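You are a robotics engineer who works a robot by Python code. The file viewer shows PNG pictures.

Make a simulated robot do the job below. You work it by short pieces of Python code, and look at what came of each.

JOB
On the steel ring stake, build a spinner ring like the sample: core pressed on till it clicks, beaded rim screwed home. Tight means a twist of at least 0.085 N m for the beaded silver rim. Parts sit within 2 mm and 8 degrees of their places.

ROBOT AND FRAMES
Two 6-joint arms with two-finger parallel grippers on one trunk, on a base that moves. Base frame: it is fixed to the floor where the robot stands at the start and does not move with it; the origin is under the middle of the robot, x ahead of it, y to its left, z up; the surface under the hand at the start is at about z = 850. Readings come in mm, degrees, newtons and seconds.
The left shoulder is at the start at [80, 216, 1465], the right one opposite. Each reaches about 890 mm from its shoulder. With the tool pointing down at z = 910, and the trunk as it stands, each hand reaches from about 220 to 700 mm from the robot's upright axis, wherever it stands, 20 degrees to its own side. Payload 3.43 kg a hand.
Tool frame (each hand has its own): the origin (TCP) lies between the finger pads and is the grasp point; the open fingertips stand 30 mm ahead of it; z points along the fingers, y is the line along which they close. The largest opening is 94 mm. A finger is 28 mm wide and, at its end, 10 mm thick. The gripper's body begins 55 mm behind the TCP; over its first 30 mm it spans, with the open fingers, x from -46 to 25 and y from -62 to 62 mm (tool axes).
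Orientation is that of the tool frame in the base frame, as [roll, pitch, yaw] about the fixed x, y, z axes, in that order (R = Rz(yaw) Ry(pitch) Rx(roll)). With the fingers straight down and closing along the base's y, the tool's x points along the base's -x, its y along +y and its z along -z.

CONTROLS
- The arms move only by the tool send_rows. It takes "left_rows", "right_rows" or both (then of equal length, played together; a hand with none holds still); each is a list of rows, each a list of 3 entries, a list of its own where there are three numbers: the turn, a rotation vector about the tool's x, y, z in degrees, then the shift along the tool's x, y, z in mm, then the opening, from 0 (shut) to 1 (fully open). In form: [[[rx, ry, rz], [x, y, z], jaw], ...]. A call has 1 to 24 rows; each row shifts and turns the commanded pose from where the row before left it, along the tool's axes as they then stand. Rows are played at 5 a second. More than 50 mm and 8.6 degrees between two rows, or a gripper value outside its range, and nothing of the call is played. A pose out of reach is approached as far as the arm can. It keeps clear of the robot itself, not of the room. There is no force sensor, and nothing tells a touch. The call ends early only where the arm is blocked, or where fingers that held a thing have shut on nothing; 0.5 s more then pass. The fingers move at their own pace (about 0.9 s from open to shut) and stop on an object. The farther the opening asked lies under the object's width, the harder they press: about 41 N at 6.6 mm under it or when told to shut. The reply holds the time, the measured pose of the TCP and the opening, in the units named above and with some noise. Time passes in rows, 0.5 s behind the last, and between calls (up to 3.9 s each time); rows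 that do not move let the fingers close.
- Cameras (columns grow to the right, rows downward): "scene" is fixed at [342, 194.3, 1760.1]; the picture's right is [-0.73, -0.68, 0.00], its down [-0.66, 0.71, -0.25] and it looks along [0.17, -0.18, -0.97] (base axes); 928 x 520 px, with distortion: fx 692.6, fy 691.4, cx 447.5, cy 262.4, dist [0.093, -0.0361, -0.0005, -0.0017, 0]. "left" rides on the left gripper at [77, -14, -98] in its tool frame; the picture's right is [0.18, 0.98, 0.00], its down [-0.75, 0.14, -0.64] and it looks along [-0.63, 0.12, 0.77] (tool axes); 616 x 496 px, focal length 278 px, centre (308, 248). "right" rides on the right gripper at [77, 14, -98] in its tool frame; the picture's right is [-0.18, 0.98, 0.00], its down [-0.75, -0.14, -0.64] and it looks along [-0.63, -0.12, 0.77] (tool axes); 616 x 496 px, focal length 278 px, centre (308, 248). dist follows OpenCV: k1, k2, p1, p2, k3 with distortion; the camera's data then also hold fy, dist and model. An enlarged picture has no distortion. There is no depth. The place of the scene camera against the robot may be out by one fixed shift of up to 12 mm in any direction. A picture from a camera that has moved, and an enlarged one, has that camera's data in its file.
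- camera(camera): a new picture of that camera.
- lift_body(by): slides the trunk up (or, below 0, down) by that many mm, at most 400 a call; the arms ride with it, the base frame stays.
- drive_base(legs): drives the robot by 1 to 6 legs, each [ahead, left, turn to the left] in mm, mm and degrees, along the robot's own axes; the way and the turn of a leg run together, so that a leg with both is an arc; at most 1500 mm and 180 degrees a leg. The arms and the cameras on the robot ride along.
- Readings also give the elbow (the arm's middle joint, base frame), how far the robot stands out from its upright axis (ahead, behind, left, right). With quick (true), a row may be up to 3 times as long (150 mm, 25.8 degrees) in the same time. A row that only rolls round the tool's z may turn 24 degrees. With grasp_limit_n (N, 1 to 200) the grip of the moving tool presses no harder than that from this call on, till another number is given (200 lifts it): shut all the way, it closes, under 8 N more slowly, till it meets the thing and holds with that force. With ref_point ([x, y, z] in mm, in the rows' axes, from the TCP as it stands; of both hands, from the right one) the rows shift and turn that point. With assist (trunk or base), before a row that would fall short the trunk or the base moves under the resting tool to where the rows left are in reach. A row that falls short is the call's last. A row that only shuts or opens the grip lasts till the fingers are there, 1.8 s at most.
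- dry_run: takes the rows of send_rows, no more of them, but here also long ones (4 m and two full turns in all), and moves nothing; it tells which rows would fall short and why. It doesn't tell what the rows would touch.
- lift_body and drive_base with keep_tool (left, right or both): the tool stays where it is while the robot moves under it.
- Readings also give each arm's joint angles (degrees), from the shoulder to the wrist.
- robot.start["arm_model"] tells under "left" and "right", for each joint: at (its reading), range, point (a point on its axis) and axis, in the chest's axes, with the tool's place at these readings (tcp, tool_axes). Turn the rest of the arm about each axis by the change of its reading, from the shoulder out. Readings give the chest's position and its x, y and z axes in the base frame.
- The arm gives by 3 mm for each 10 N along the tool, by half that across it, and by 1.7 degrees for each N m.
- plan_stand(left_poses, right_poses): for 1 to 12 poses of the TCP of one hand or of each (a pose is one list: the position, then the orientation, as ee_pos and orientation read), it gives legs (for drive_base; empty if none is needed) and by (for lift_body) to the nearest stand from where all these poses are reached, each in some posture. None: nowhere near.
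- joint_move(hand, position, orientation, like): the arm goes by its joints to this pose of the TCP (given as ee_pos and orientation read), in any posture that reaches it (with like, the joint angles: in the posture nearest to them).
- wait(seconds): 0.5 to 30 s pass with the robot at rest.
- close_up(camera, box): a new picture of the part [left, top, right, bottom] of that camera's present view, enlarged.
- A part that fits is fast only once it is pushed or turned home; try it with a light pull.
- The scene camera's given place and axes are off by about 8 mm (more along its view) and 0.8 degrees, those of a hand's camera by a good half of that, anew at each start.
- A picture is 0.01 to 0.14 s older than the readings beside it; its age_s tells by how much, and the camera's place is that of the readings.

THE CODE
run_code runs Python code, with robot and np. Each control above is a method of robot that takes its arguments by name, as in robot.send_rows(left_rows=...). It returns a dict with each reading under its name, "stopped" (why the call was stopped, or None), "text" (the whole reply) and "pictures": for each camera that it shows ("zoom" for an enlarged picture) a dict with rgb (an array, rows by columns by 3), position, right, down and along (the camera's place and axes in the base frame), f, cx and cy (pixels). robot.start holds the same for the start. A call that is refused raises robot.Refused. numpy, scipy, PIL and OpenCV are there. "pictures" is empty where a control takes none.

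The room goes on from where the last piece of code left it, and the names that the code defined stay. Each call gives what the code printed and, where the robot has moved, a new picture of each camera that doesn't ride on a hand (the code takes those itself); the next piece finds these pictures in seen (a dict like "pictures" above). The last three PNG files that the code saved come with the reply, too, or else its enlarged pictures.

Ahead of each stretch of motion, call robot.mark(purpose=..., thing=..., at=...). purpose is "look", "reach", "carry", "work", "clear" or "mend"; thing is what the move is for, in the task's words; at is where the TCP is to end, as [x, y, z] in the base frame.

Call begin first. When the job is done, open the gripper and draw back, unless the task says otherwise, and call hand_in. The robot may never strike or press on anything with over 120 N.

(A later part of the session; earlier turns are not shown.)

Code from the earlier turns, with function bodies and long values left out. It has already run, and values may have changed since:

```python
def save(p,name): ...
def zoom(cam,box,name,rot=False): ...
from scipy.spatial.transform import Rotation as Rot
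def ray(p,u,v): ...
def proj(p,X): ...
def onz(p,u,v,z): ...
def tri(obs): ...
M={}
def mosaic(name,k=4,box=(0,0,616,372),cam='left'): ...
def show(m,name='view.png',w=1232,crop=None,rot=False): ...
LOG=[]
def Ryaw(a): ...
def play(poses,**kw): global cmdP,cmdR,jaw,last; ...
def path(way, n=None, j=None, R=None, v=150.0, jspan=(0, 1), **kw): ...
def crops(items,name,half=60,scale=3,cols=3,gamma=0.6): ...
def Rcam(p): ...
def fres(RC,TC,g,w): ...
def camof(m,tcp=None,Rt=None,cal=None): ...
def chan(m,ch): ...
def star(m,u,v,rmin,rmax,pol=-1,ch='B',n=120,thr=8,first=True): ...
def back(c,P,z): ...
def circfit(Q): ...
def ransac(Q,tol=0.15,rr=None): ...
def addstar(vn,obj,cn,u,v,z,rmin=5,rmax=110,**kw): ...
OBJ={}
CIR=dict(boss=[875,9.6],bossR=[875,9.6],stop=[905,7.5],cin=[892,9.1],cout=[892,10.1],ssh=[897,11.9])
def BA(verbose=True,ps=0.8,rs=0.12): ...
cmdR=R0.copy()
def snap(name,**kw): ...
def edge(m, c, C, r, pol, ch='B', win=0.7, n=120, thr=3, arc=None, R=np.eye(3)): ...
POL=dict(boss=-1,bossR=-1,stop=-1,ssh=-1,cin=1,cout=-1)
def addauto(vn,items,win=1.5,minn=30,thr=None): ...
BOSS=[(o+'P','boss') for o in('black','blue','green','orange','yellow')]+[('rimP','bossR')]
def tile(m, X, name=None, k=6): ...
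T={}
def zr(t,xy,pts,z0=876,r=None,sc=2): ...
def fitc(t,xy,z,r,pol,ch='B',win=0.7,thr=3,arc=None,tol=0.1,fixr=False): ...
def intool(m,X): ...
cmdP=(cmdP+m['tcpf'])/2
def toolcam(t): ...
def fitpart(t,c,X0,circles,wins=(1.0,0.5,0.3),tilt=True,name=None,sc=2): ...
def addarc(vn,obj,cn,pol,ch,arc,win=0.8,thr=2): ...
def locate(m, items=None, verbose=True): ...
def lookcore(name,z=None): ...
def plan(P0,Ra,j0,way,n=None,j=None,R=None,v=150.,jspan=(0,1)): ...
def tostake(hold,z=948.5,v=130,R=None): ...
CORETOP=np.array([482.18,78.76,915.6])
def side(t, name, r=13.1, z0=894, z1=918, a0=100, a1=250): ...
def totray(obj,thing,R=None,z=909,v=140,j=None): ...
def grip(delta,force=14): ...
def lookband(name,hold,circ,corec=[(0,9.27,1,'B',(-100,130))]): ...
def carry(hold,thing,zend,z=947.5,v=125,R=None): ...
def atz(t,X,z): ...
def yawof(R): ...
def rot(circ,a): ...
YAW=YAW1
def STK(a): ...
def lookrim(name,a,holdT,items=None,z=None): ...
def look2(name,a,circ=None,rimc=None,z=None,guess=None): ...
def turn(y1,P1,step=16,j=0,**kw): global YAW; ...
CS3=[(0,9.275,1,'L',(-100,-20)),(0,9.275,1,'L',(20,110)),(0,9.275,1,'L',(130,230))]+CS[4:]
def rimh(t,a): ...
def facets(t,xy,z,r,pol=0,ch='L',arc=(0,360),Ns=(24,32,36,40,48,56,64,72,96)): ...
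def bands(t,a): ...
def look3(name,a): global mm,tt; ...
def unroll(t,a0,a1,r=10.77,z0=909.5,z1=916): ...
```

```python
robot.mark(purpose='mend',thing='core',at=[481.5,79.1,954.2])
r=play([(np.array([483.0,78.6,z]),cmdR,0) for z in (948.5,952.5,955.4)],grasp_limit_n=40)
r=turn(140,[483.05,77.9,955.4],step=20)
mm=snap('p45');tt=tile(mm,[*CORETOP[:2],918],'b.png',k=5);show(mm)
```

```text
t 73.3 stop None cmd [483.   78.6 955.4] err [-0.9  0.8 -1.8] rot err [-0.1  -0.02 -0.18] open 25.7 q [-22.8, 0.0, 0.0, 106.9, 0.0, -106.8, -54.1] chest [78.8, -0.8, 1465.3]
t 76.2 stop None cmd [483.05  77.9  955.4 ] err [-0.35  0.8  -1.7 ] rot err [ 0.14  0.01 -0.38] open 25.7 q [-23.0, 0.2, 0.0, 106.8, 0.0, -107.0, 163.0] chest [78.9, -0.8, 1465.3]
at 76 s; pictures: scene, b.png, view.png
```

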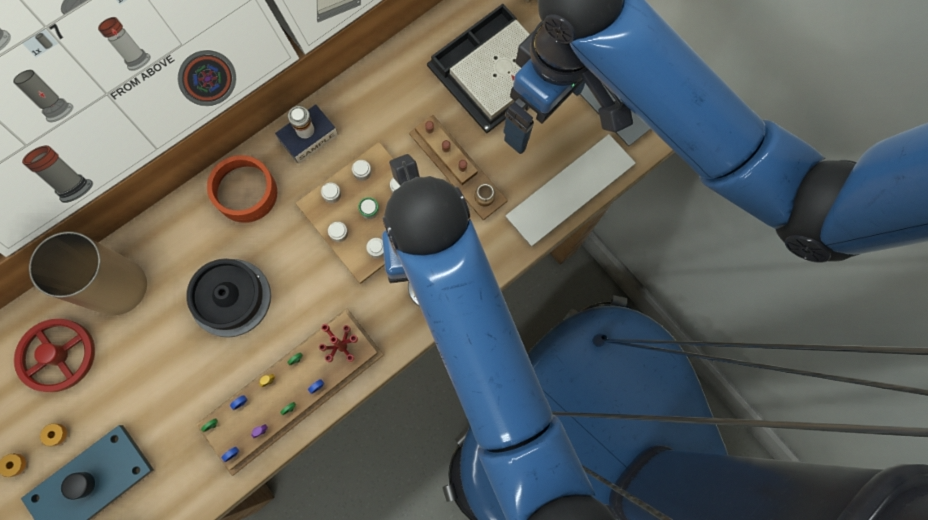

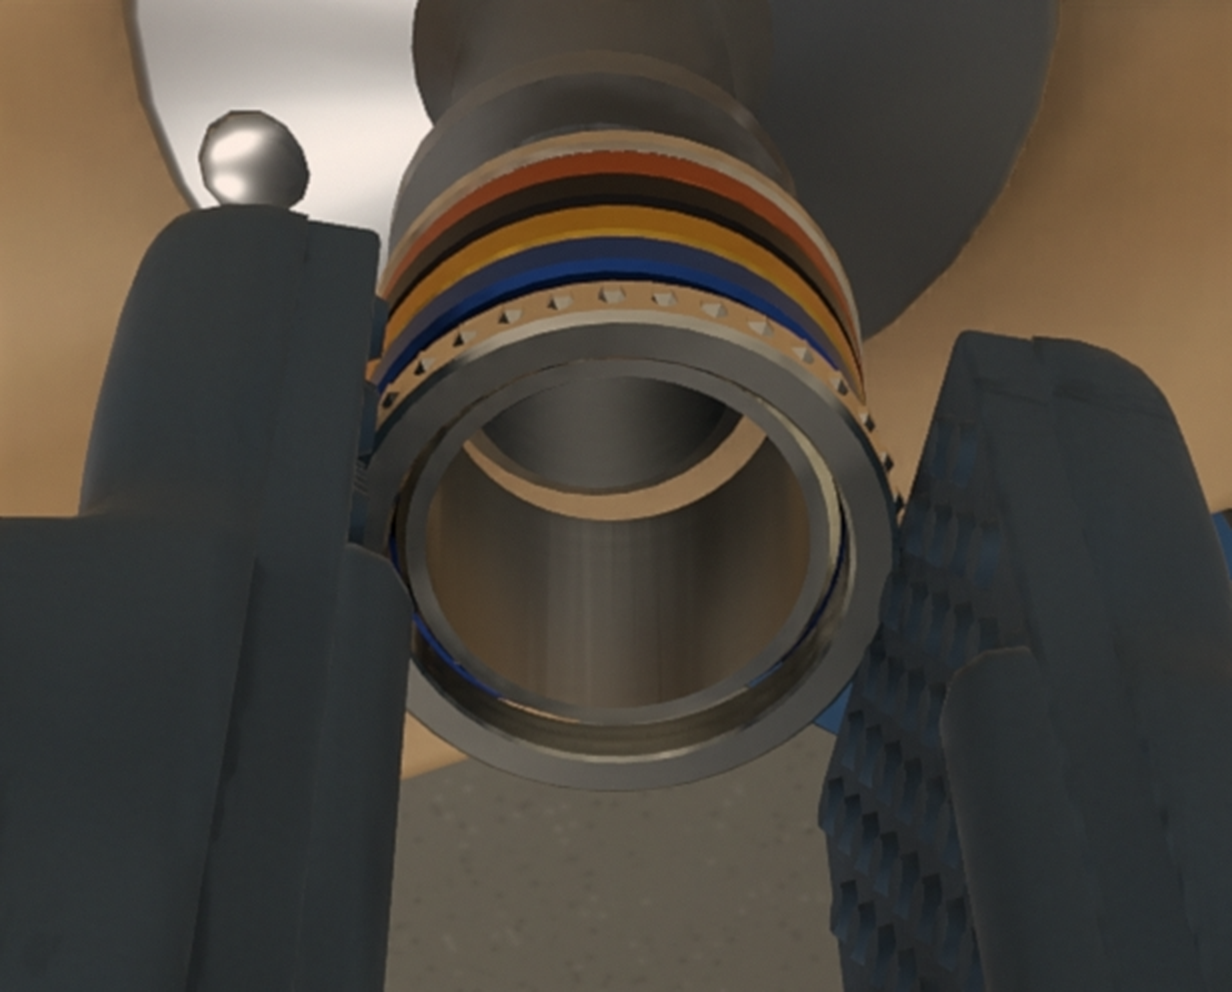

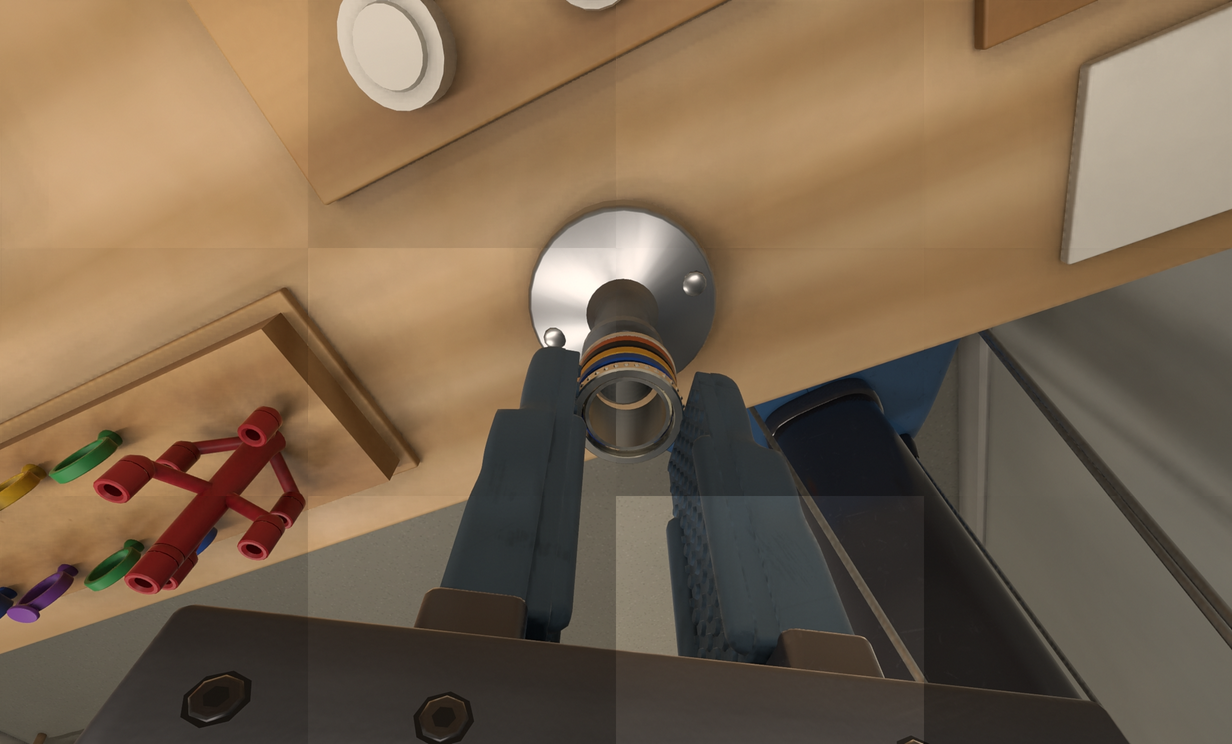

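```python
def setrot(m): m['Rtf']=Rot.concatenate([Rot.from_matrix(m['Rt']),Rot.from_euler('xyz',m['read']['left_orientation'],degrees=True)]).mean().as_matrix()
# add the core's empty pedestal boss as a fixed mark
OBJ['coreP']=OBJ['core'].copy();CIR['bossC']=np.array([874.75,7.85]);POL['bossC']=-1
for k in('p6','p10','p18','p25','p30','p36'):
    try: print(k,fitc(M[k],OBJ['coreP'],874.75,7.85,-1,thr=6)[:4])
    except Exception as e: print(k,'-')
```

```text
p6 (array([569.75,  92.89]), np.float64(8.033944787924964), 92, np.float64(0.03596456449027783))
p10 (array([569.61,  92.88]), np.float64(7.917473713957588), 45, np.float64(0.01885340864827126))
p18 (array([569.56,  92.93]), np.float64(7.960374478558994), 100, np.float64(0.023837851023688104))
p25 (array([569.54,  92.88]), np.float64(7.9638108985955505), 172, np.float64(0.021516019373601945))
p30 -
p36 (array([569.56,  92.94]), np.float64(7.940135875208245), 92, np.float64(0.02688701619090652))
at 76 s; pictures: none, as the robot has not moved
```

```python
OBJ['coreP']=np.array([569.56,92.9]);CIR['bossC']=np.array([874.75,7.95]);BOSS.append(('coreP','bossC'))
a=YAW
FIX=lambda a:[(o,cn,-1,'B',None,6) for o,cn in BOSS]+[('stake','sfl',1,'L',(a+105,a+250),2)]
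locate(mm,FIX(a)+[('stake','stop',0,'RB',(a-40,a+45),1.5)])
tt=tile(mm,[*CORETOP[:2],918],k=6)
CH=CS3[:3]+CS3[4:]+[(-18.4,9.275,-1,'RB',(-35,50))]
xc,info=fitpart(tt,camof(tt),mm['tcpf']+mm['Rtf']@[0.76,-0.16,27.0],rot(CH,a),name='a.png');print(xc,info,intool(mm,xc[:3]))
print('pin',fitc(tt,OBJ['stake'],907.55,7.38,1,ch='RB',arc=(-40+a,45+a),thr=1.5,win=0.25,fixr=True)[:4])
print('shoulder',fitc(tt,OBJ['stake'],*CIR['ssh'],1,ch='RB',arc=(130+a,225+a),thr=1.,win=0.4,fixr=True)[:4],OBJ['stake'])
```

```text
hand [481.81  78.75 950.68] -cmd [-1.24  0.85 -4.72] rot [ 0.09 -0.03 -0.16] [('coreP', 71, 0.05), ('stake', 82, 0.05)]
[482.83  78.26 923.89   0.28   0.25] [(33, -0.02, 32), (53, -0.04, 53), (60, -0.02, 60), (79, 0.02, 77), (80, 0.02, 80)] [ 1.12 -0.24 26.79]
Traceback (most recent call last):
  File "code71", line 9, in <module>
    print('pin',fitc(tt,OBJ['stake'],907.55,7.38,1,ch='RB',arc=(-40+a,45+a),thr=1.5,win=0.25,fixr=True)[:4])
                ~~~~^^^^^^^^^^^^^^^^^^^^^^^^^^^^^^^^^^^^^^^^^^^^^^^^^^^^^^^^^^^^^^^^^^^^^^^^^^^^^^^^^^^
  File "code20", line 4, in fitc
    cc,rr,ok,sd=ransac(back(c,P,z),tol=tol,rr=(r-.35,r+.35));P=P[ok]
                ~~~~~~^^^^^^^^^^^^^^^^^^^^^^^^^^^^^^^^^^^^^^
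  File "code14", line 34, in ransac
    c,r=circfit(Q[rng.choice(len(Q),3,replace=False)])
                  ~~~~~~~~~~^^^^^^^^^^^^^^^^^^^^^^^^
ValueError: a must be a positive integer unless no samples are taken
at 76 s; pictures: a.png
```

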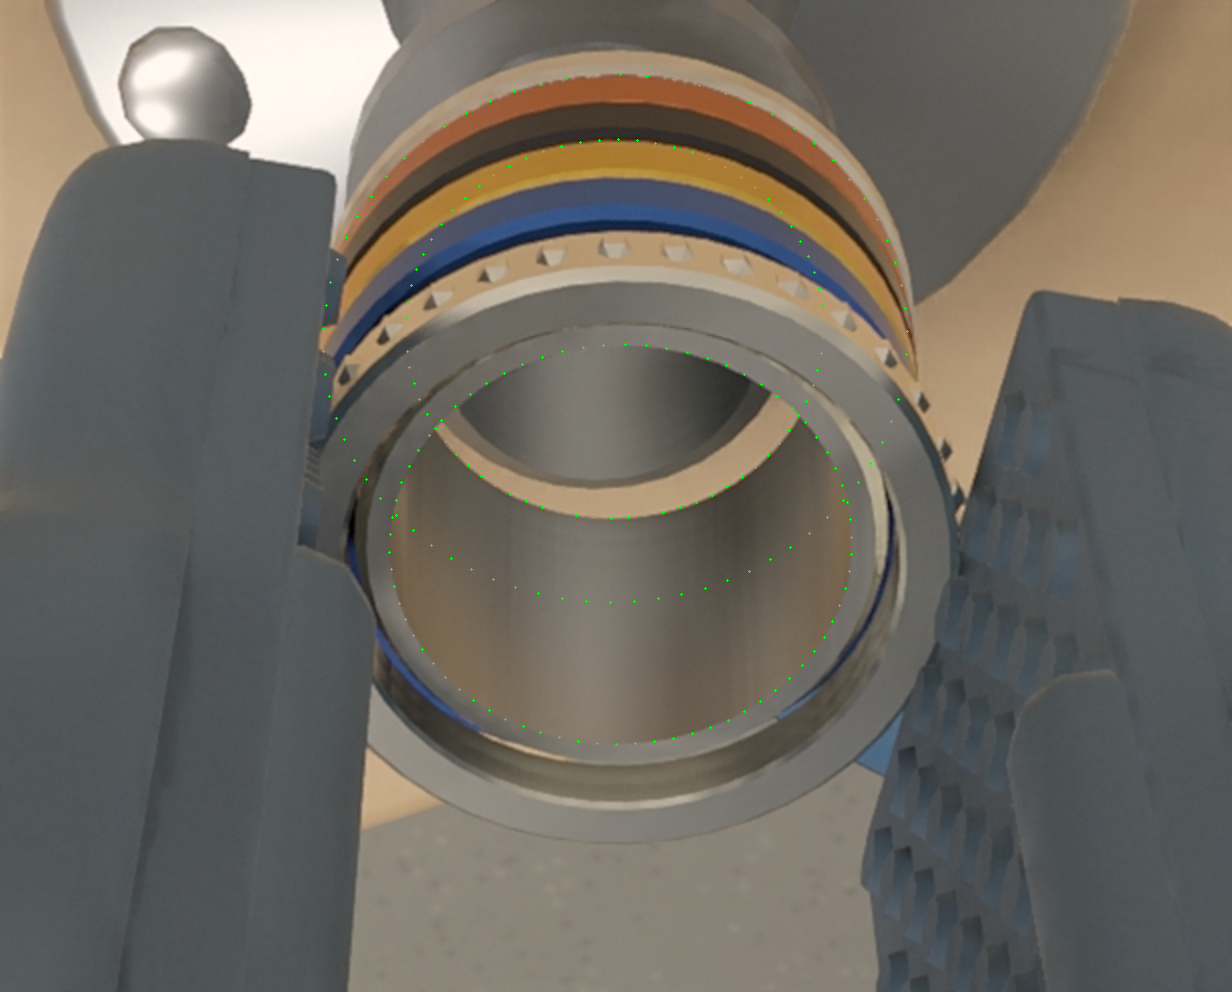

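```python
def locate2(m,a,items,verbose=True):
    if 'adj' not in m:
        e=(np.exp(1j*np.radians(a))-1)*(0.85+0.2j);m['adj']=1;m['tcp']=m['tcp']+2*np.array([e.real,e.imag,0])
    locate(m,items,verbose)
locate2(mm,a,FIX(a)[:-1]+[('stake','sfl',1,'L',(a+170,a+270),2),('stake','sfl',1,'L',(a+100,a+170),1.5)])
tt=tile(mm,[*CORETOP[:2],912],k=6)
xc,info=fitpart(tt,camof(tt),mm['tcpf']+mm['Rtf']@[0.76,-0.16,27.0],rot(CH,a));print(xc,info,intool(mm,xc[:3]))
STKC=[(0,7.38,0,'L',(-45,50)),(-2.45,9.08,1,'RB',(-40,45)),(-10.85,11.94,1,'RB',(130,225))]
xs,info=fitpart(tt,camof(tt),[*OBJ['stake'],907.51],rot(STKC,a),tilt=False,name='a.png',wins=(0.4,0.2));print(xs,info,OBJ['stake'])
```

```text
hand [481.43  78.26 953.95] -cmd [-1.62  0.36 -1.45] rot [ 0.01 -0.01 -0.28] [('coreP', 85, 0.02), ('stake', 114, 0.02), ('stake', 109, 0.02)]
[482.47  77.71 927.2    0.21   0.26] [(36, -0.02, 36), (56, -0.02, 54), (59, -0.02, 58), (79, 0.02, 76), (80, 0.02, 80)] [ 1.14 -0.24 26.75]
[482.56  78.54 908.52   0.     0.  ] [None, (80, -0.0, 80), (60, -0.0, 60)] [482.11  78.78]
at 76 s; pictures: a.png
```

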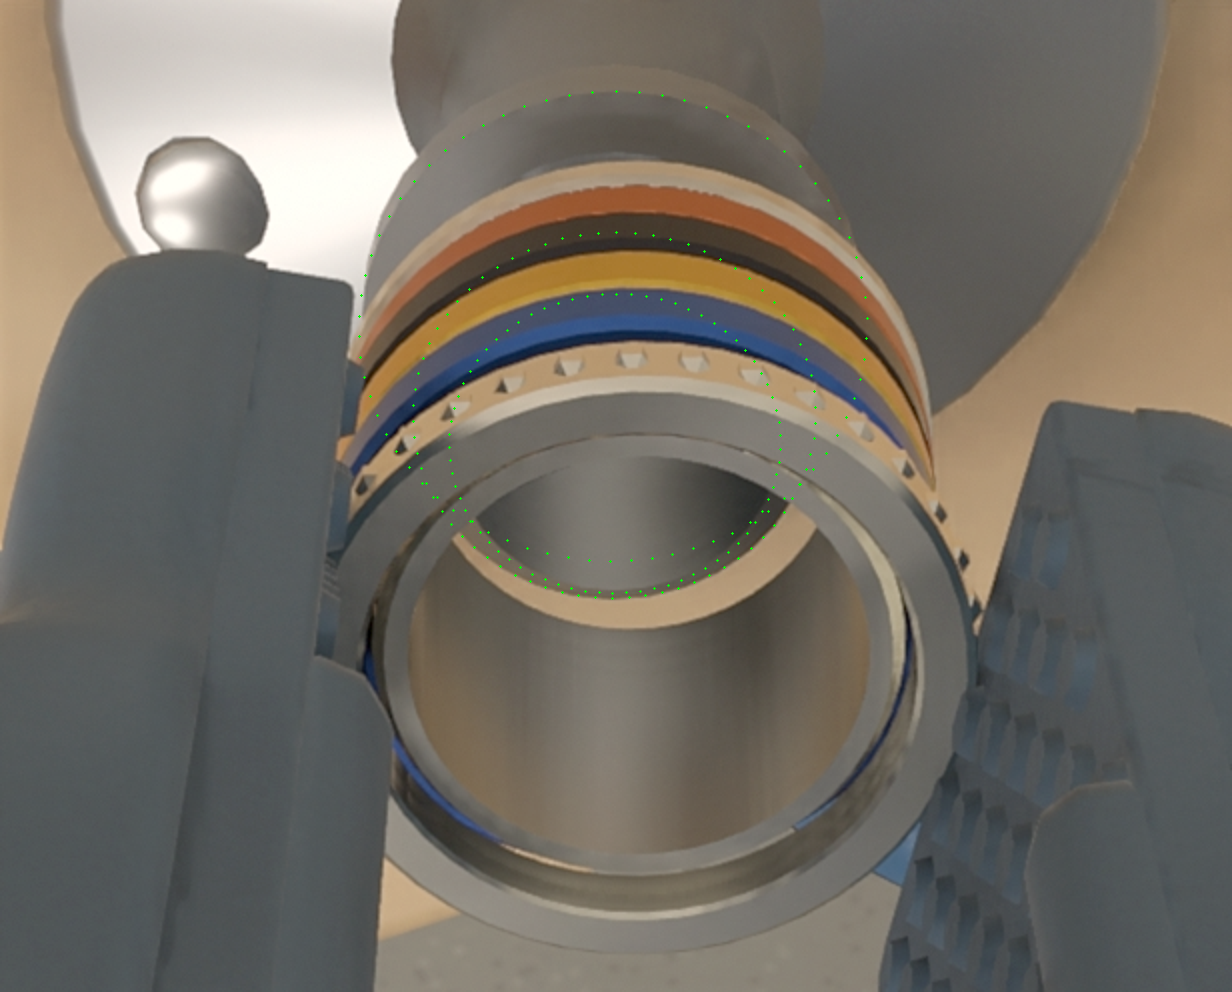

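```python
def look4(name,zc=None):
    global mm,tt
    a=YAW;mm=snap(name);locate2(mm,a,FIX(a)[:-1]+[('stake','sfl',1,'L',(a+170,a+270),2),('stake','sfl',1,'L',(a+100,a+170),1.5)])
    tt=tile(mm,[*CORETOP[:2],911],'b.png');T[name]=tt
    X0=mm['tcpf']+mm['Rtf']@[0.9,-0.2,27.0] if zc is None else [*OBJ['coreS'],zc]
    xc,info=fitpart(tt,camof(tt),X0,rot([(0,9.275,0,'L',(-100,-20)),(0,9.275,0,'L',(20,110)),(0,9.275,0,'L',(130,230))]+CS3[4:],a),tilt=False,wins=(0.6,0.3,0.2));print('core',xc,info,'in tool',intool(mm,xc[:3]))
    c=camof(tt)
    try:
        pin=fitc(tt,OBJ['stake'],907.51,7.38,-1,ch='L',arc=(-90+a,100+a),thr=1.5);print('pin',pin[:4])
        # core height over the pin if both are concentric
        o=c['position'];dv=(xc[:3]-o);hd=dv[:2]/np.linalg.norm(dv[:2]);s=((pin[0]-o[:2])@hd)/np.linalg.norm(dv[:2]);X=o+s*dv
        print('if concentric: core z',round(X[2],2),'side offset',X[:2]-pin[0])
    except Exception as e: print('no pin',e)
    RIM3=[(0,13.11,0,'L',(100,215)),(0,11.29,0,'L',(-45,90)),(-0.4,13.5,1,'RB',(110,215))];best=None
    for h in np.arange(-0.5,2.6,0.4):
        xr,i2=fitpart(tt,c,xc[:3]+[0,0,h],rot(RIM3,a),tilt=False,wins=(0.25,0.2));sc=sum(i[2] for i in i2 if i and abs(i[1])<0.06)
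        if best is None or sc>best[0]: best=(sc,xr,i2)
    xr=best[1];o=c['position'];dv=xr[:3]-o;s=np.linalg.norm(xc[:2]-o[:2])/np.linalg.norm(dv[:2]);X=o+s*dv
    print('rim over flush',round(X[2]-xc[2],2),best[2],'in tool',intool(mm,X),'facets',facets(tt,xc[:2],xc[2],9.275,Ns=(48,)))
    return xc
robot.mark(purpose='mend',thing='core',at=[481.3,79.2,942])
b=cmdP+[-0.2,0.8,0]
r=play([(b+[0,0,-dz],cmdR,0) for dz in (0.8,2.8,5.5,8,9.3)])
xc=look4('p46')
```

```text
t 77.4 stop None cmd [482.85  78.7  946.1 ] err [-0.45  0.1  -1.2 ] rot err [ 0.14  0.01 -0.38] open 25.7 q [-22.9, 0.0, 0.0, 105.3, 0.0, -105.3, 162.8] chest [78.8, -0.8, 1465.3]
hand [481.78  78.91 944.73] -cmd [-1.07  0.21 -1.37] rot [ 0.03  0.03 -0.32] [('coreP', 74, 0.02), ('stake', 114, 0.02), ('stake', 98, 0.02)]
core [482.68  78.43 917.74   0.     0.  ] [(80, -0.0, 80), (74, 0.0, 71), (80, 0.02, 80), (79, -0.02, 72)] in tool [ 1.02 -0.2  26.99]
pin (array([482.18,  78.74]), np.float64(7.367769353310149), 176, np.float64(0.016659144245523654))
if concentric: core z 916.78 side offset [-0.02 -0.04]
rim over flush 1.99 [(79, -0.02, 79), (70, 0.0, 69), (79, 0.02, 77)] in tool [ 1.01 -0.22 24.99] facets (1194, {48: (6.2, 7.29)})
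at 77 s; pictures: scene, b.png
```

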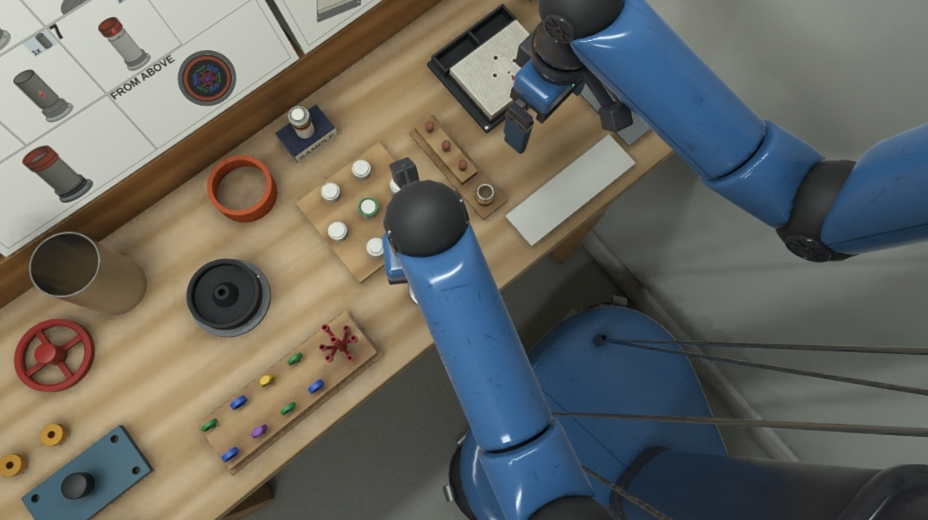

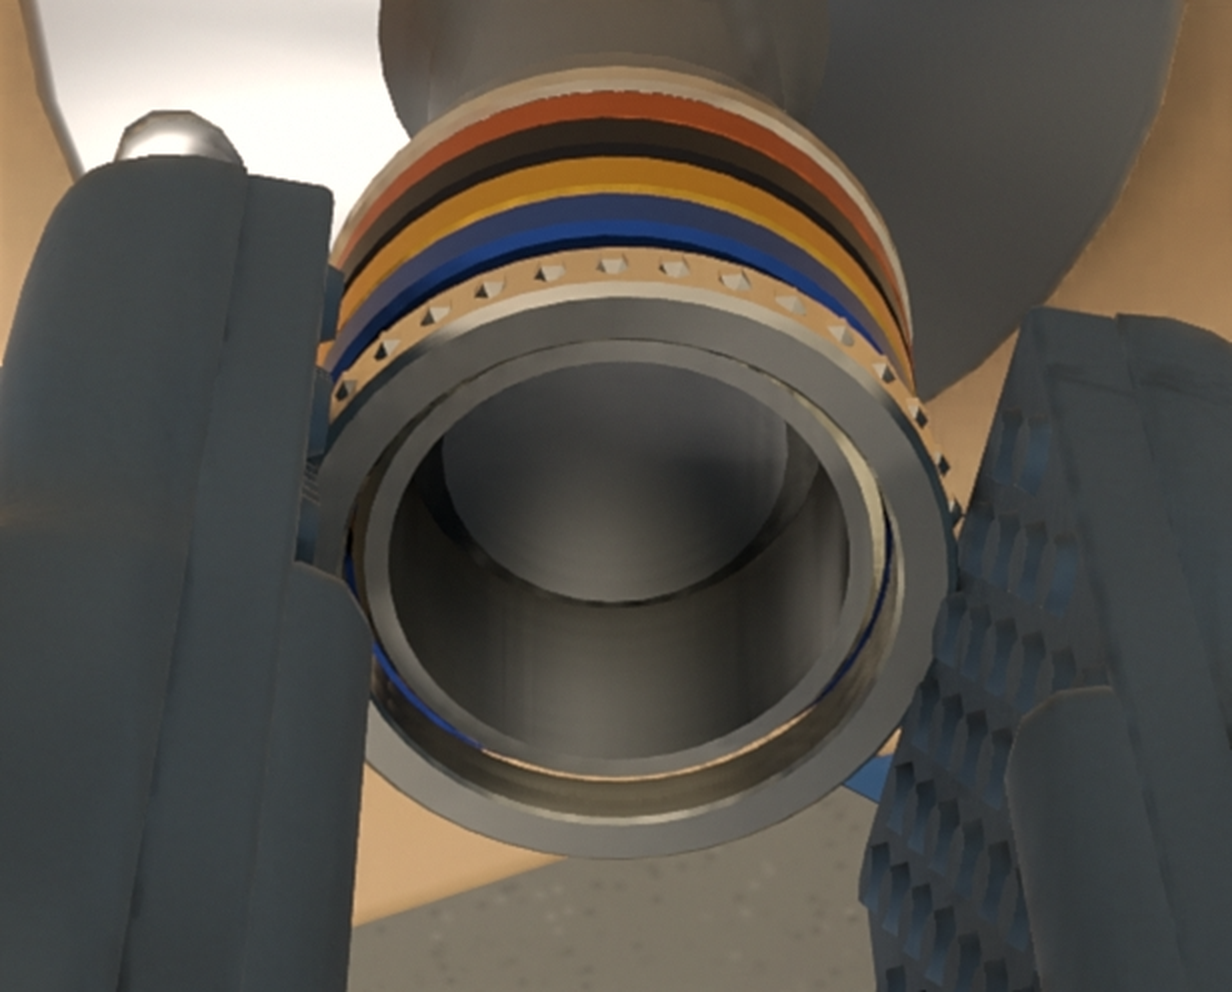

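```python
b=cmdP+[-0.35,0.2,0]
r=play([(b+[0,0,-dz],cmdR,0) for dz in (0.8,2.2,4,6,8,9.3,10)])
xc=look4('p47',zc=915.4)
```

```text
t 78.9 stop None cmd [482.5  78.9 936.1] err [-0.1  0.5  7.4] rot err [ 0.08 -0.06 -0.38] open 25.7 q [-22.9, -0.1, 0.0, 104.8, 0.0, -104.7, 162.8] chest [77.1, -0.9, 1464.2]
hand [481.27  79.17 942.37] -cmd [-1.23  0.27  6.27] rot [-0.   -0.09 -0.3 ] [('coreP', 67, 0.02), ('stake', 115, 0.02), ('stake', 101, 0.02)]
core [482.2   78.69 915.37   0.     0.  ] [(80, -0.0, 80), (61, -0.0, 60), (80, 0.02, 80), (79, -0.02, 69)] in tool [ 0.98 -0.2  27.  ]
pin (array([482.19,  78.75]), np.float64(7.362775092446733), 180, np.float64(0.015383902579386191))
if concentric: core z 915.31 side offset [-0.03 -0.05]
rim over flush 1.97 [(79, -0.02, 79), (75, 0.01, 75), (79, 0.02, 73)] in tool [ 0.98 -0.22 25.03] facets (972, {48: (6.7, 6.91)})
at 79 s; pictures: scene, b.png
```

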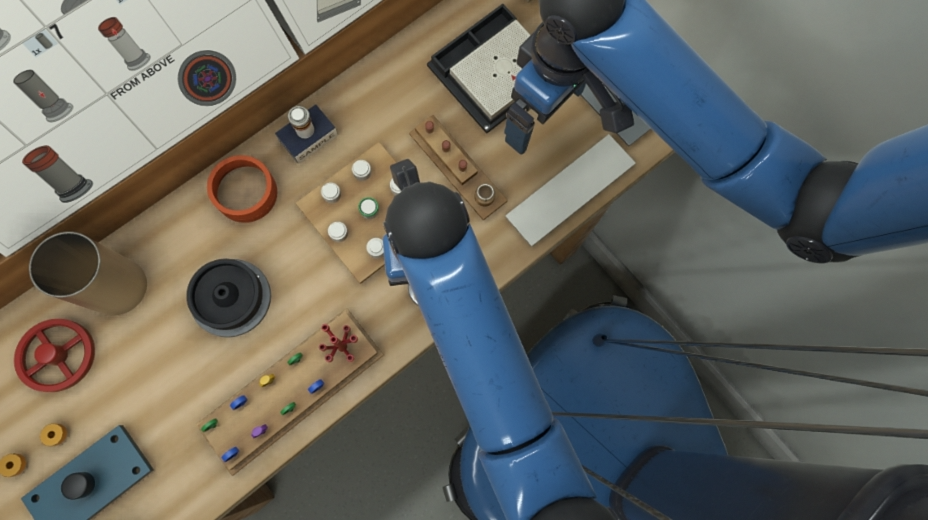

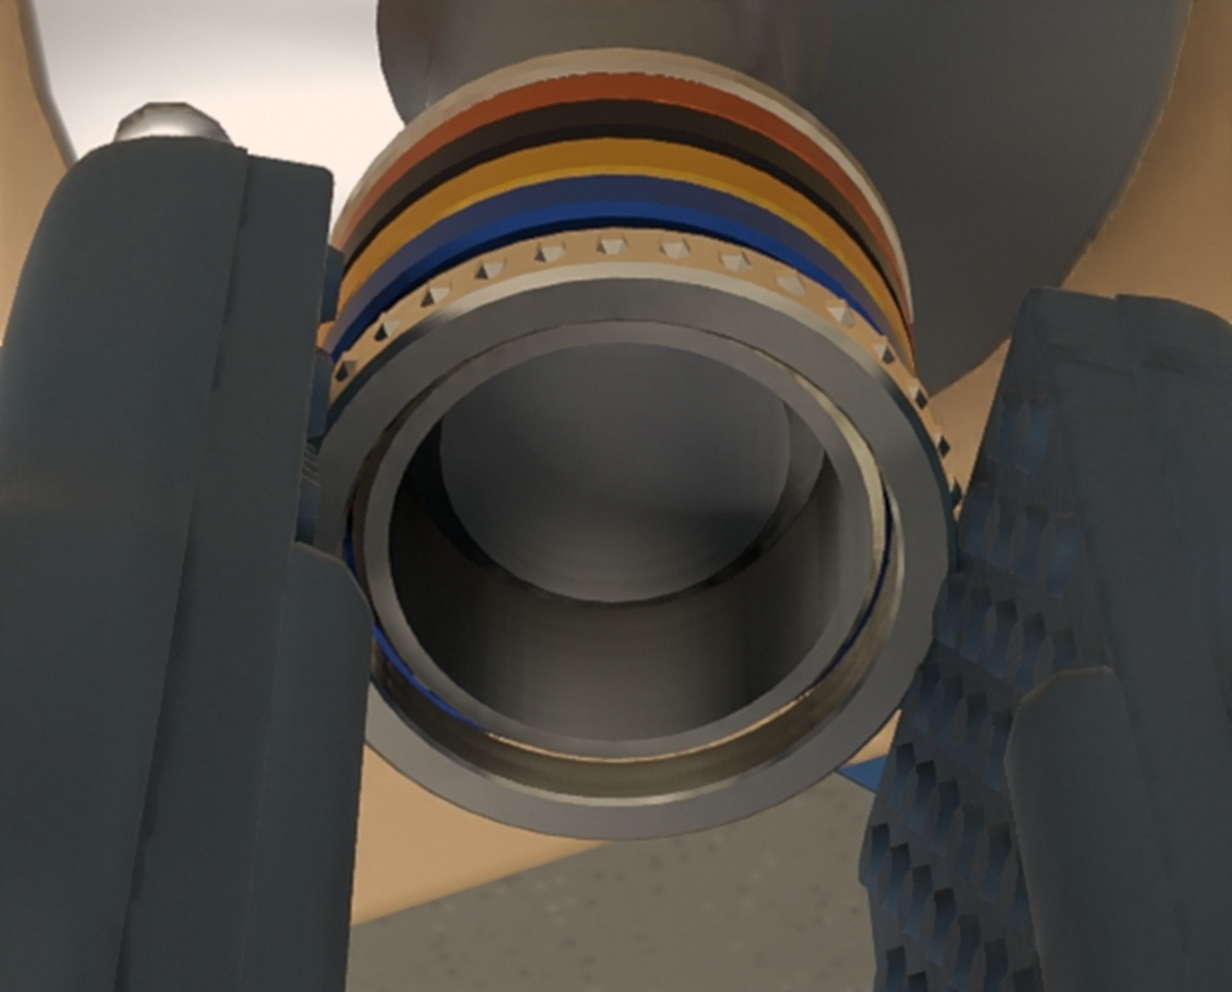

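```python
def depth(t,a):
    c=camof(t)
    xc,info=fitpart(t,c,[*OBJ['coreS'],915.5],rot([(0,9.275,0,'L',(-100,-20)),(0,9.275,0,'L',(20,110)),(0,9.275,0,'L',(130,230))]+CS3[4:],a),tilt=False,wins=(0.6,0.3,0.2))
    pin=fitc(t,OBJ['stake'],907.51+xc[2]-915.35,7.38,-1,ch='L',arc=(-90+a,100+a),thr=1.5)
    o=c['position'];dv=(xc[:3]-o);hd=dv[:2]/np.linalg.norm(dv[:2]);s=((pin[0]-o[:2])@hd)/np.linalg.norm(dv[:2]);X=o+s*dv
    return round(X[2]-(907.51+xc[2]-915.35),2),(X[:2]-pin[0]).round(2),xc[:3]
for k,t,a in(('p17',M['p17'],0),('p29',M['p29'],0),('p35',M['p35'],0),('p39',T['p39'],140),('p40',T['p40'],140),('p42',T['p42'],17),('p43',T['p43'],-77),('p47',T['p47'],140)): print(k,depth(t,a))
```

```text
p17 (np.float64(7.9), array([-0.,  0.]), array([482.17,  78.82, 915.32]))
p29 (np.float64(7.86), array([-0.  ,  0.01]), array([482.21,  78.85, 915.24]))
p35 (np.float64(7.85), array([-0.  ,  0.01]), array([482.21,  78.85, 915.35]))
p39 (np.float64(7.91), array([-0.01, -0.01]), array([482.16,  78.75, 915.7 ]))
p40 (np.float64(7.84), array([-0.01, -0.02]), array([482.14,  78.75, 915.6 ]))
p42 (np.float64(8.05), array([-0.2 ,  0.35]), array([482.08,  79.22, 915.15]))
p43 (np.float64(7.92), array([0.38, 0.18]), array([482.53,  78.96, 915.15]))
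p47 (np.float64(7.8), array([-0.03, -0.05]), array([482.2 ,  78.69, 915.37]))
at 79 s; pictures: none, as the robot has not moved
```

```python
r=play([(cmdP+[0,0,-dz],cmdR,0) for dz in (2,4,5)])
xc=look4('p48',zc=915.4);print(depth(tt,YAW))
```

```text
t 79.7 stop None cmd [482.5  78.9 931.1] err [-0.5 -0.5  9.4] rot err [ 0.03 -0.28 -0.28] open 25.5 q [-22.9, -0.1, 0.0, 104.4, -0.1, -104.1, 162.9] chest [75.6, -1.0, 1463.7]
hand [481.48  78.97 939.98] -cmd [-1.02  0.07  8.88] rot [ 0.02 -0.32 -0.28] [('coreP', 70, 0.02), ('stake', 114, 0.02), ('stake', 98, 0.02)]
core [482.22  78.71 915.36   0.     0.  ] [(80, -0.0, 80), (76, 0.0, 76), (69, 0.0, 67), (75, -0.02, 64)] in tool [ 0.64 -0.19 24.62]
pin (array([482.17,  78.77]), np.float64(7.36515609315975), 180, np.float64(0.017294922901142786))
if concentric: core z 915.24 side offset [-0.01 -0.02]
rim over flush 1.92 [(80, -0.02, 80), (70, -0.0, 70), (77, 0.02, 73)] in tool [ 0.64 -0.22 22.71] facets (1021, {48: (6.2, 6.98)})
(np.float64(7.72), array([-0.01, -0.02]), array([482.22,  78.71, 915.36]))
at 80 s; pictures: scene, b.png
```

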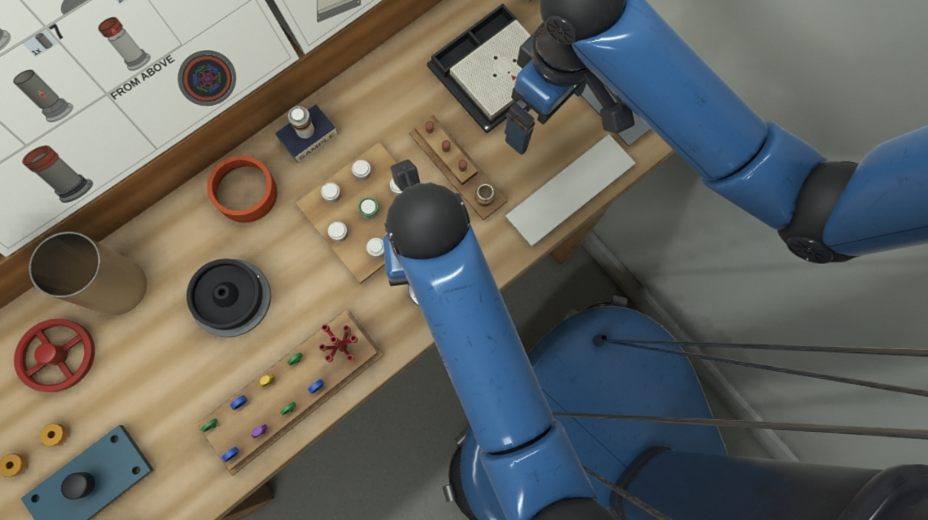

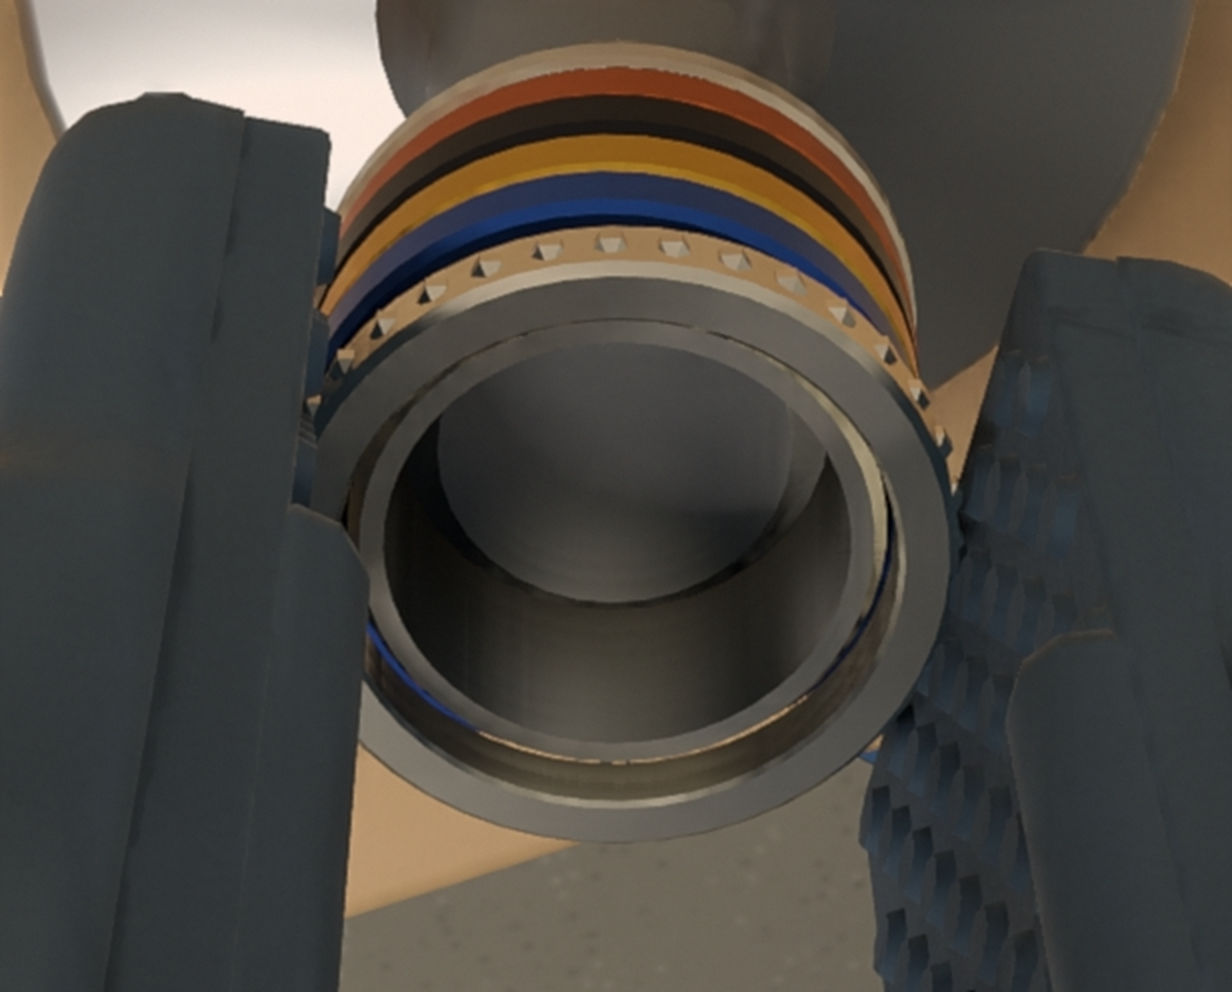

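```python
robot.mark(purpose='work',thing='core',at=[481.4,79,942])
r=path([[cmdP[0],cmdP[1],943.3]],n=5,j=0)
xc=look4('p49',zc=915.4);print(depth(tt,YAW))
```

```text
t 81.0 stop None cmd [482.5  78.9 943.3] err [ 0.7  0.5 -0.6] rot err [-0.06 -0.08 -0.18] open 25.3 q [-22.8, -0.2, 0.0, 105.1, 0.1, -104.8, 162.8] chest [78.9, -0.0, 1464.4]
hand [481.38  79.53 942.15] -cmd [-1.12  0.63 -1.15] rot [-0.06 -0.03 -0.33] [('coreP', 65, 0.02), ('stake', 115, 0.02), ('stake', 99, 0.0)]
core [483.22  78.37 918.08   0.    -0.  ] [(11, -0.05, 9), (12, -0.02, 5), (43, 0.01, 34), (35, 0.0, 35)] in tool [ 2.12 -0.3  24.07]
pin (array([482.14,  78.78]), np.float64(7.3621351401191815), 173, np.float64(0.015114446922288985))
if concentric: core z 916.23 side offset [0.06 0.12]
rim over flush 0.25 [(70, 0.0, 66), (61, 0.0, 49), (16, 0.01, 8)] in tool [ 2.09 -0.47 23.83] facets (1245, {48: (6.9, 6.85)})
(np.float64(9.39), array([0.34, 0.64]), array([483.94,  78.06, 919.9 ]))
at 81 s; pictures: scene, b.png
```

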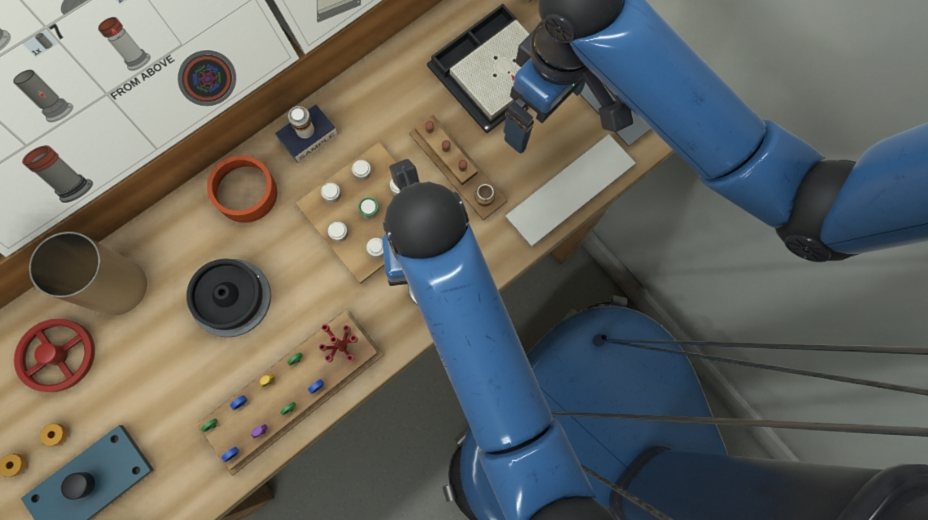

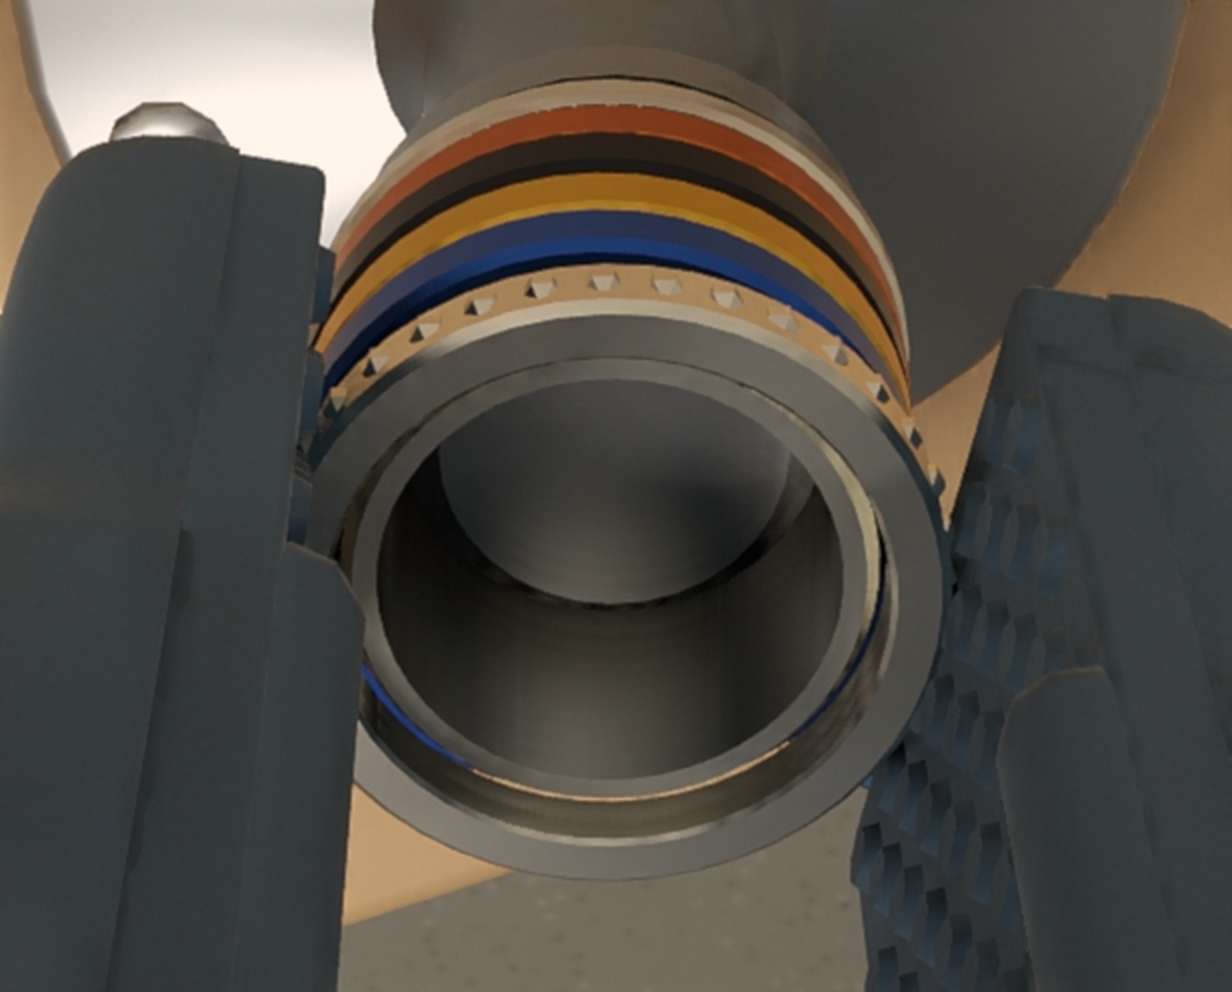

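```python
xc,info=fitpart(tt,camof(tt),mm['tcpf']+mm['Rtf']@[0.64,-0.19,24.62],rot(CS3[:3]+CS3[4:],YAW),tilt=False,wins=(0.6,0.3,0.2));print(xc,info,intool(mm,xc[:3]))
robot.mark(purpose='mend',thing='core',at=[481.4,79.3,941.5])
b=cmdP.copy()
ps=plan(b,cmdR,0,[b+[0,0,26]],n=4)+plan(b+[0,0,26],cmdR,0,[b+[0,0,-0.8]],n=7)
r=play(ps)
xc=look4('p50',zc=916.8)
```

```text
[482.02  79.22 917.49   0.     0.  ] [(80, -0.0, 80), (80, 0.0, 80), (80, 0.04, 80), (71, -0.04, 64)] [ 0.66 -0.18 24.66]
t 83.5 stop None cmd [482.5  78.9 942.5] err [-0.1  0.9 -1. ] rot err [-0.06 -0.08 -0.18] open 25.3 q [-22.8, -0.2, 0.0, 104.9, 0.0, -104.7, 162.8] chest [79.1, 0.1, 1464.5]
hand [481.55  79.53 941.45] -cmd [-0.95  0.63 -1.05] rot [-0.07 -0.04 -0.35] [('coreP', 66, 0.02), ('stake', 115, 0.02), ('stake', 98, 0.02)]
core [482.19  79.22 916.79   0.     0.  ] [(80, -0.0, 80), (80, 0.0, 80), (79, 0.04, 78), (70, -0.04, 62)] in tool [ 0.66 -0.18 24.66]
pin (array([482.13,  78.8 ]), np.float64(7.365611340190649), 177, np.float64(0.014845141359650092))
if concentric: core z 917.02 side offset [0.18 0.35]
rim over flush 1.98 [(80, -0.02, 79), (71, 0.01, 70), (75, 0.02, 75)] in tool [ 0.65 -0.23 22.69] facets (1151, {48: (8.0, 6.85)})
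at 84 s; pictures: scene, b.png
```

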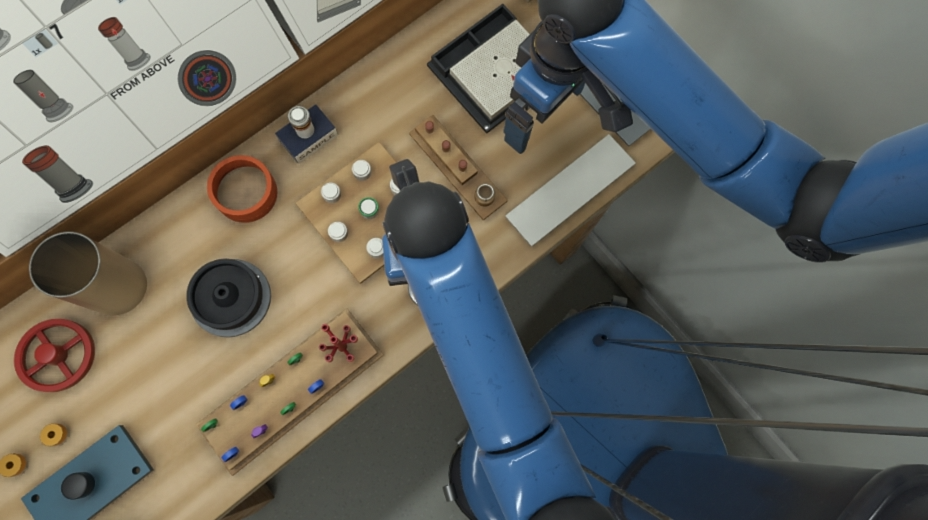

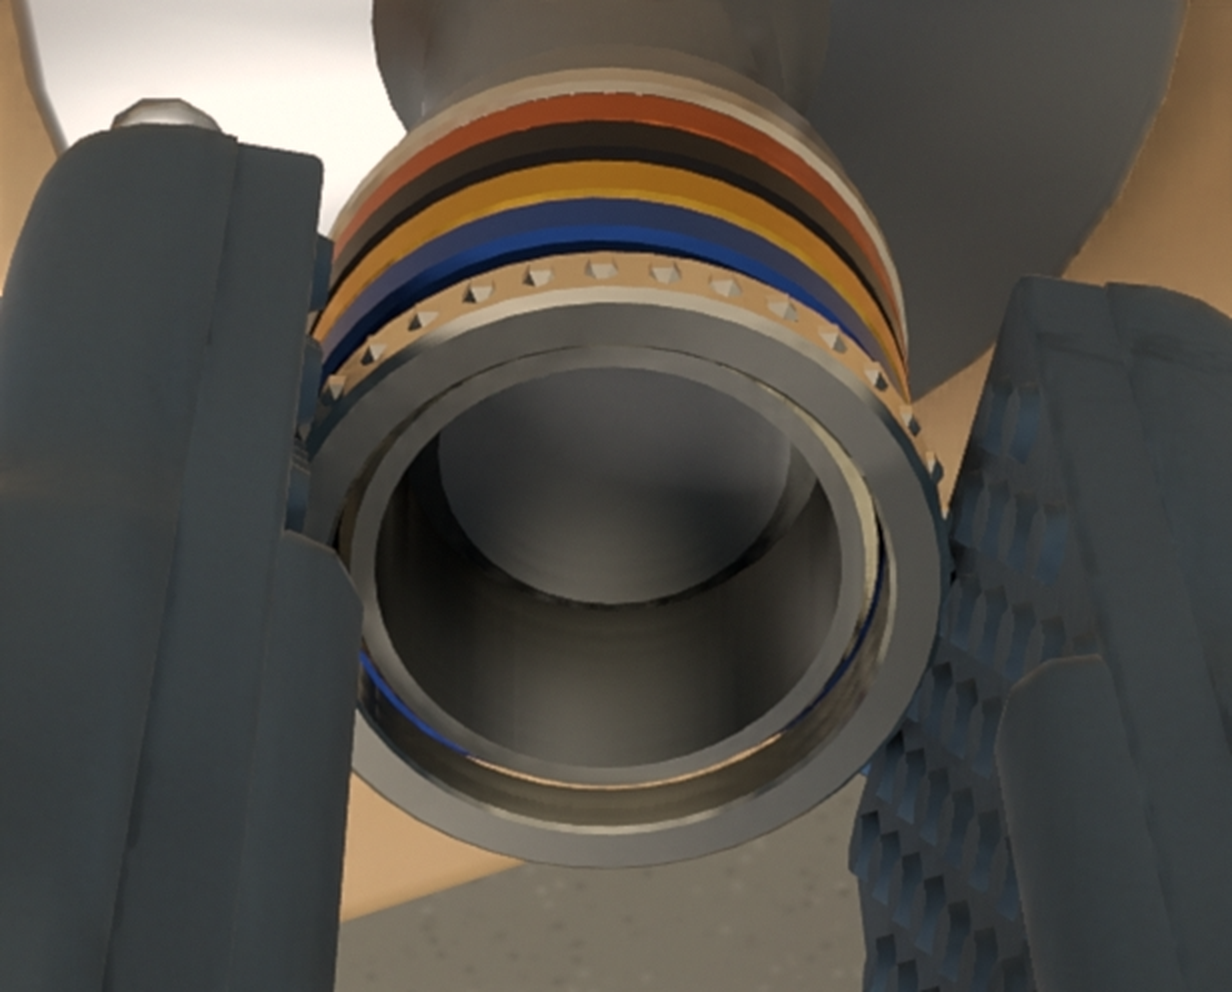

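```python
robot.mark(purpose='mend',thing='core',at=[481.5,79.1,940])
r=play([(cmdP+[0,0,-dz],cmdR,0) for dz in (1.2,2.4,3.2)])
xc=look4('p51',zc=915.8)
r=play([(cmdP+[0,0,-dz],cmdR,0) for dz in (1.8,3.6,5.2)])
xc=look4('p52',zc=915.4);print(depth(tt,YAW))
```

```text
t 84.2 stop None cmd [482.5  78.9 939.3] err [0.2 0.2 1.6] rot err [-0.05 -0.22 -0.18] open 25.3 q [-22.9, -0.2, 0.0, 104.6, 0.0, -104.3, 162.8] chest [78.4, -0.1, 1464.5]
hand [481.61  79.16 940.07] -cmd [-0.89  0.26  0.77] rot [-0.01 -0.11 -0.34] [('coreP', 71, 0.02), ('stake', 114, 0.02), ('stake', 95, 0.02)]
core [482.28  78.87 915.4    0.     0.  ] [(80, -0.0, 80), (80, -0.0, 80), (80, 0.0, 80), (72, -0.02, 62)] in tool [ 0.66 -0.18 24.67]
pin (array([482.17,  78.79]), np.float64(7.365342313285138), 180, np.float64(0.015348076991832653))
if concentric: core z 915.31 side offset [0.06 0.11]
rim over flush 1.99 [(80, -0.02, 80), (65, 0.01, 65), (76, 0.03, 75)] in tool [ 0.65 -0.21 22.68] facets (1055, {48: (7.4, 6.69)})
t 85.0 stop None cmd [482.5  78.9 934.1] err [0.1 0.  6.8] rot err [ 0.01 -0.14 -0.28] open 25.3 q [-22.9, -0.1, 0.0, 104.4, -0.1, -104.2, 162.8] chest [75.7, -0.2, 1464.9]
hand [481.6   79.   940.08] -cmd [-0.9   0.1   5.98] rot [ 0.01 -0.19 -0.31] [('coreP', 70, 0.02), ('stake', 115, 0.02), ('stake', 98, 0.02)]
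core [482.28  78.74 915.48   0.     0.  ] [(80, 0.0, 80), (78, 0.0, 76), (72, 0.02, 72), (73, -0.02, 64)] in tool [ 0.64 -0.19 24.6 ]
pin (array([482.21,  78.79]), np.float64(7.362508856634336), 180, np.float64(0.01798046034967889))
if concentric: core z 915.34 side offset [-0. -0.]
rim over flush 1.89 [(80, -0.02, 80), (66, 0.0, 66), (77, 0.02, 72)] in tool [ 0.63 -0.21 22.71] facets (1096, {48: (7.2, 6.82)})
(np.float64(7.82), array([-0., -0.]), array([482.28,  78.74, 915.48]))
at 85 s; pictures: scene, b.png
```

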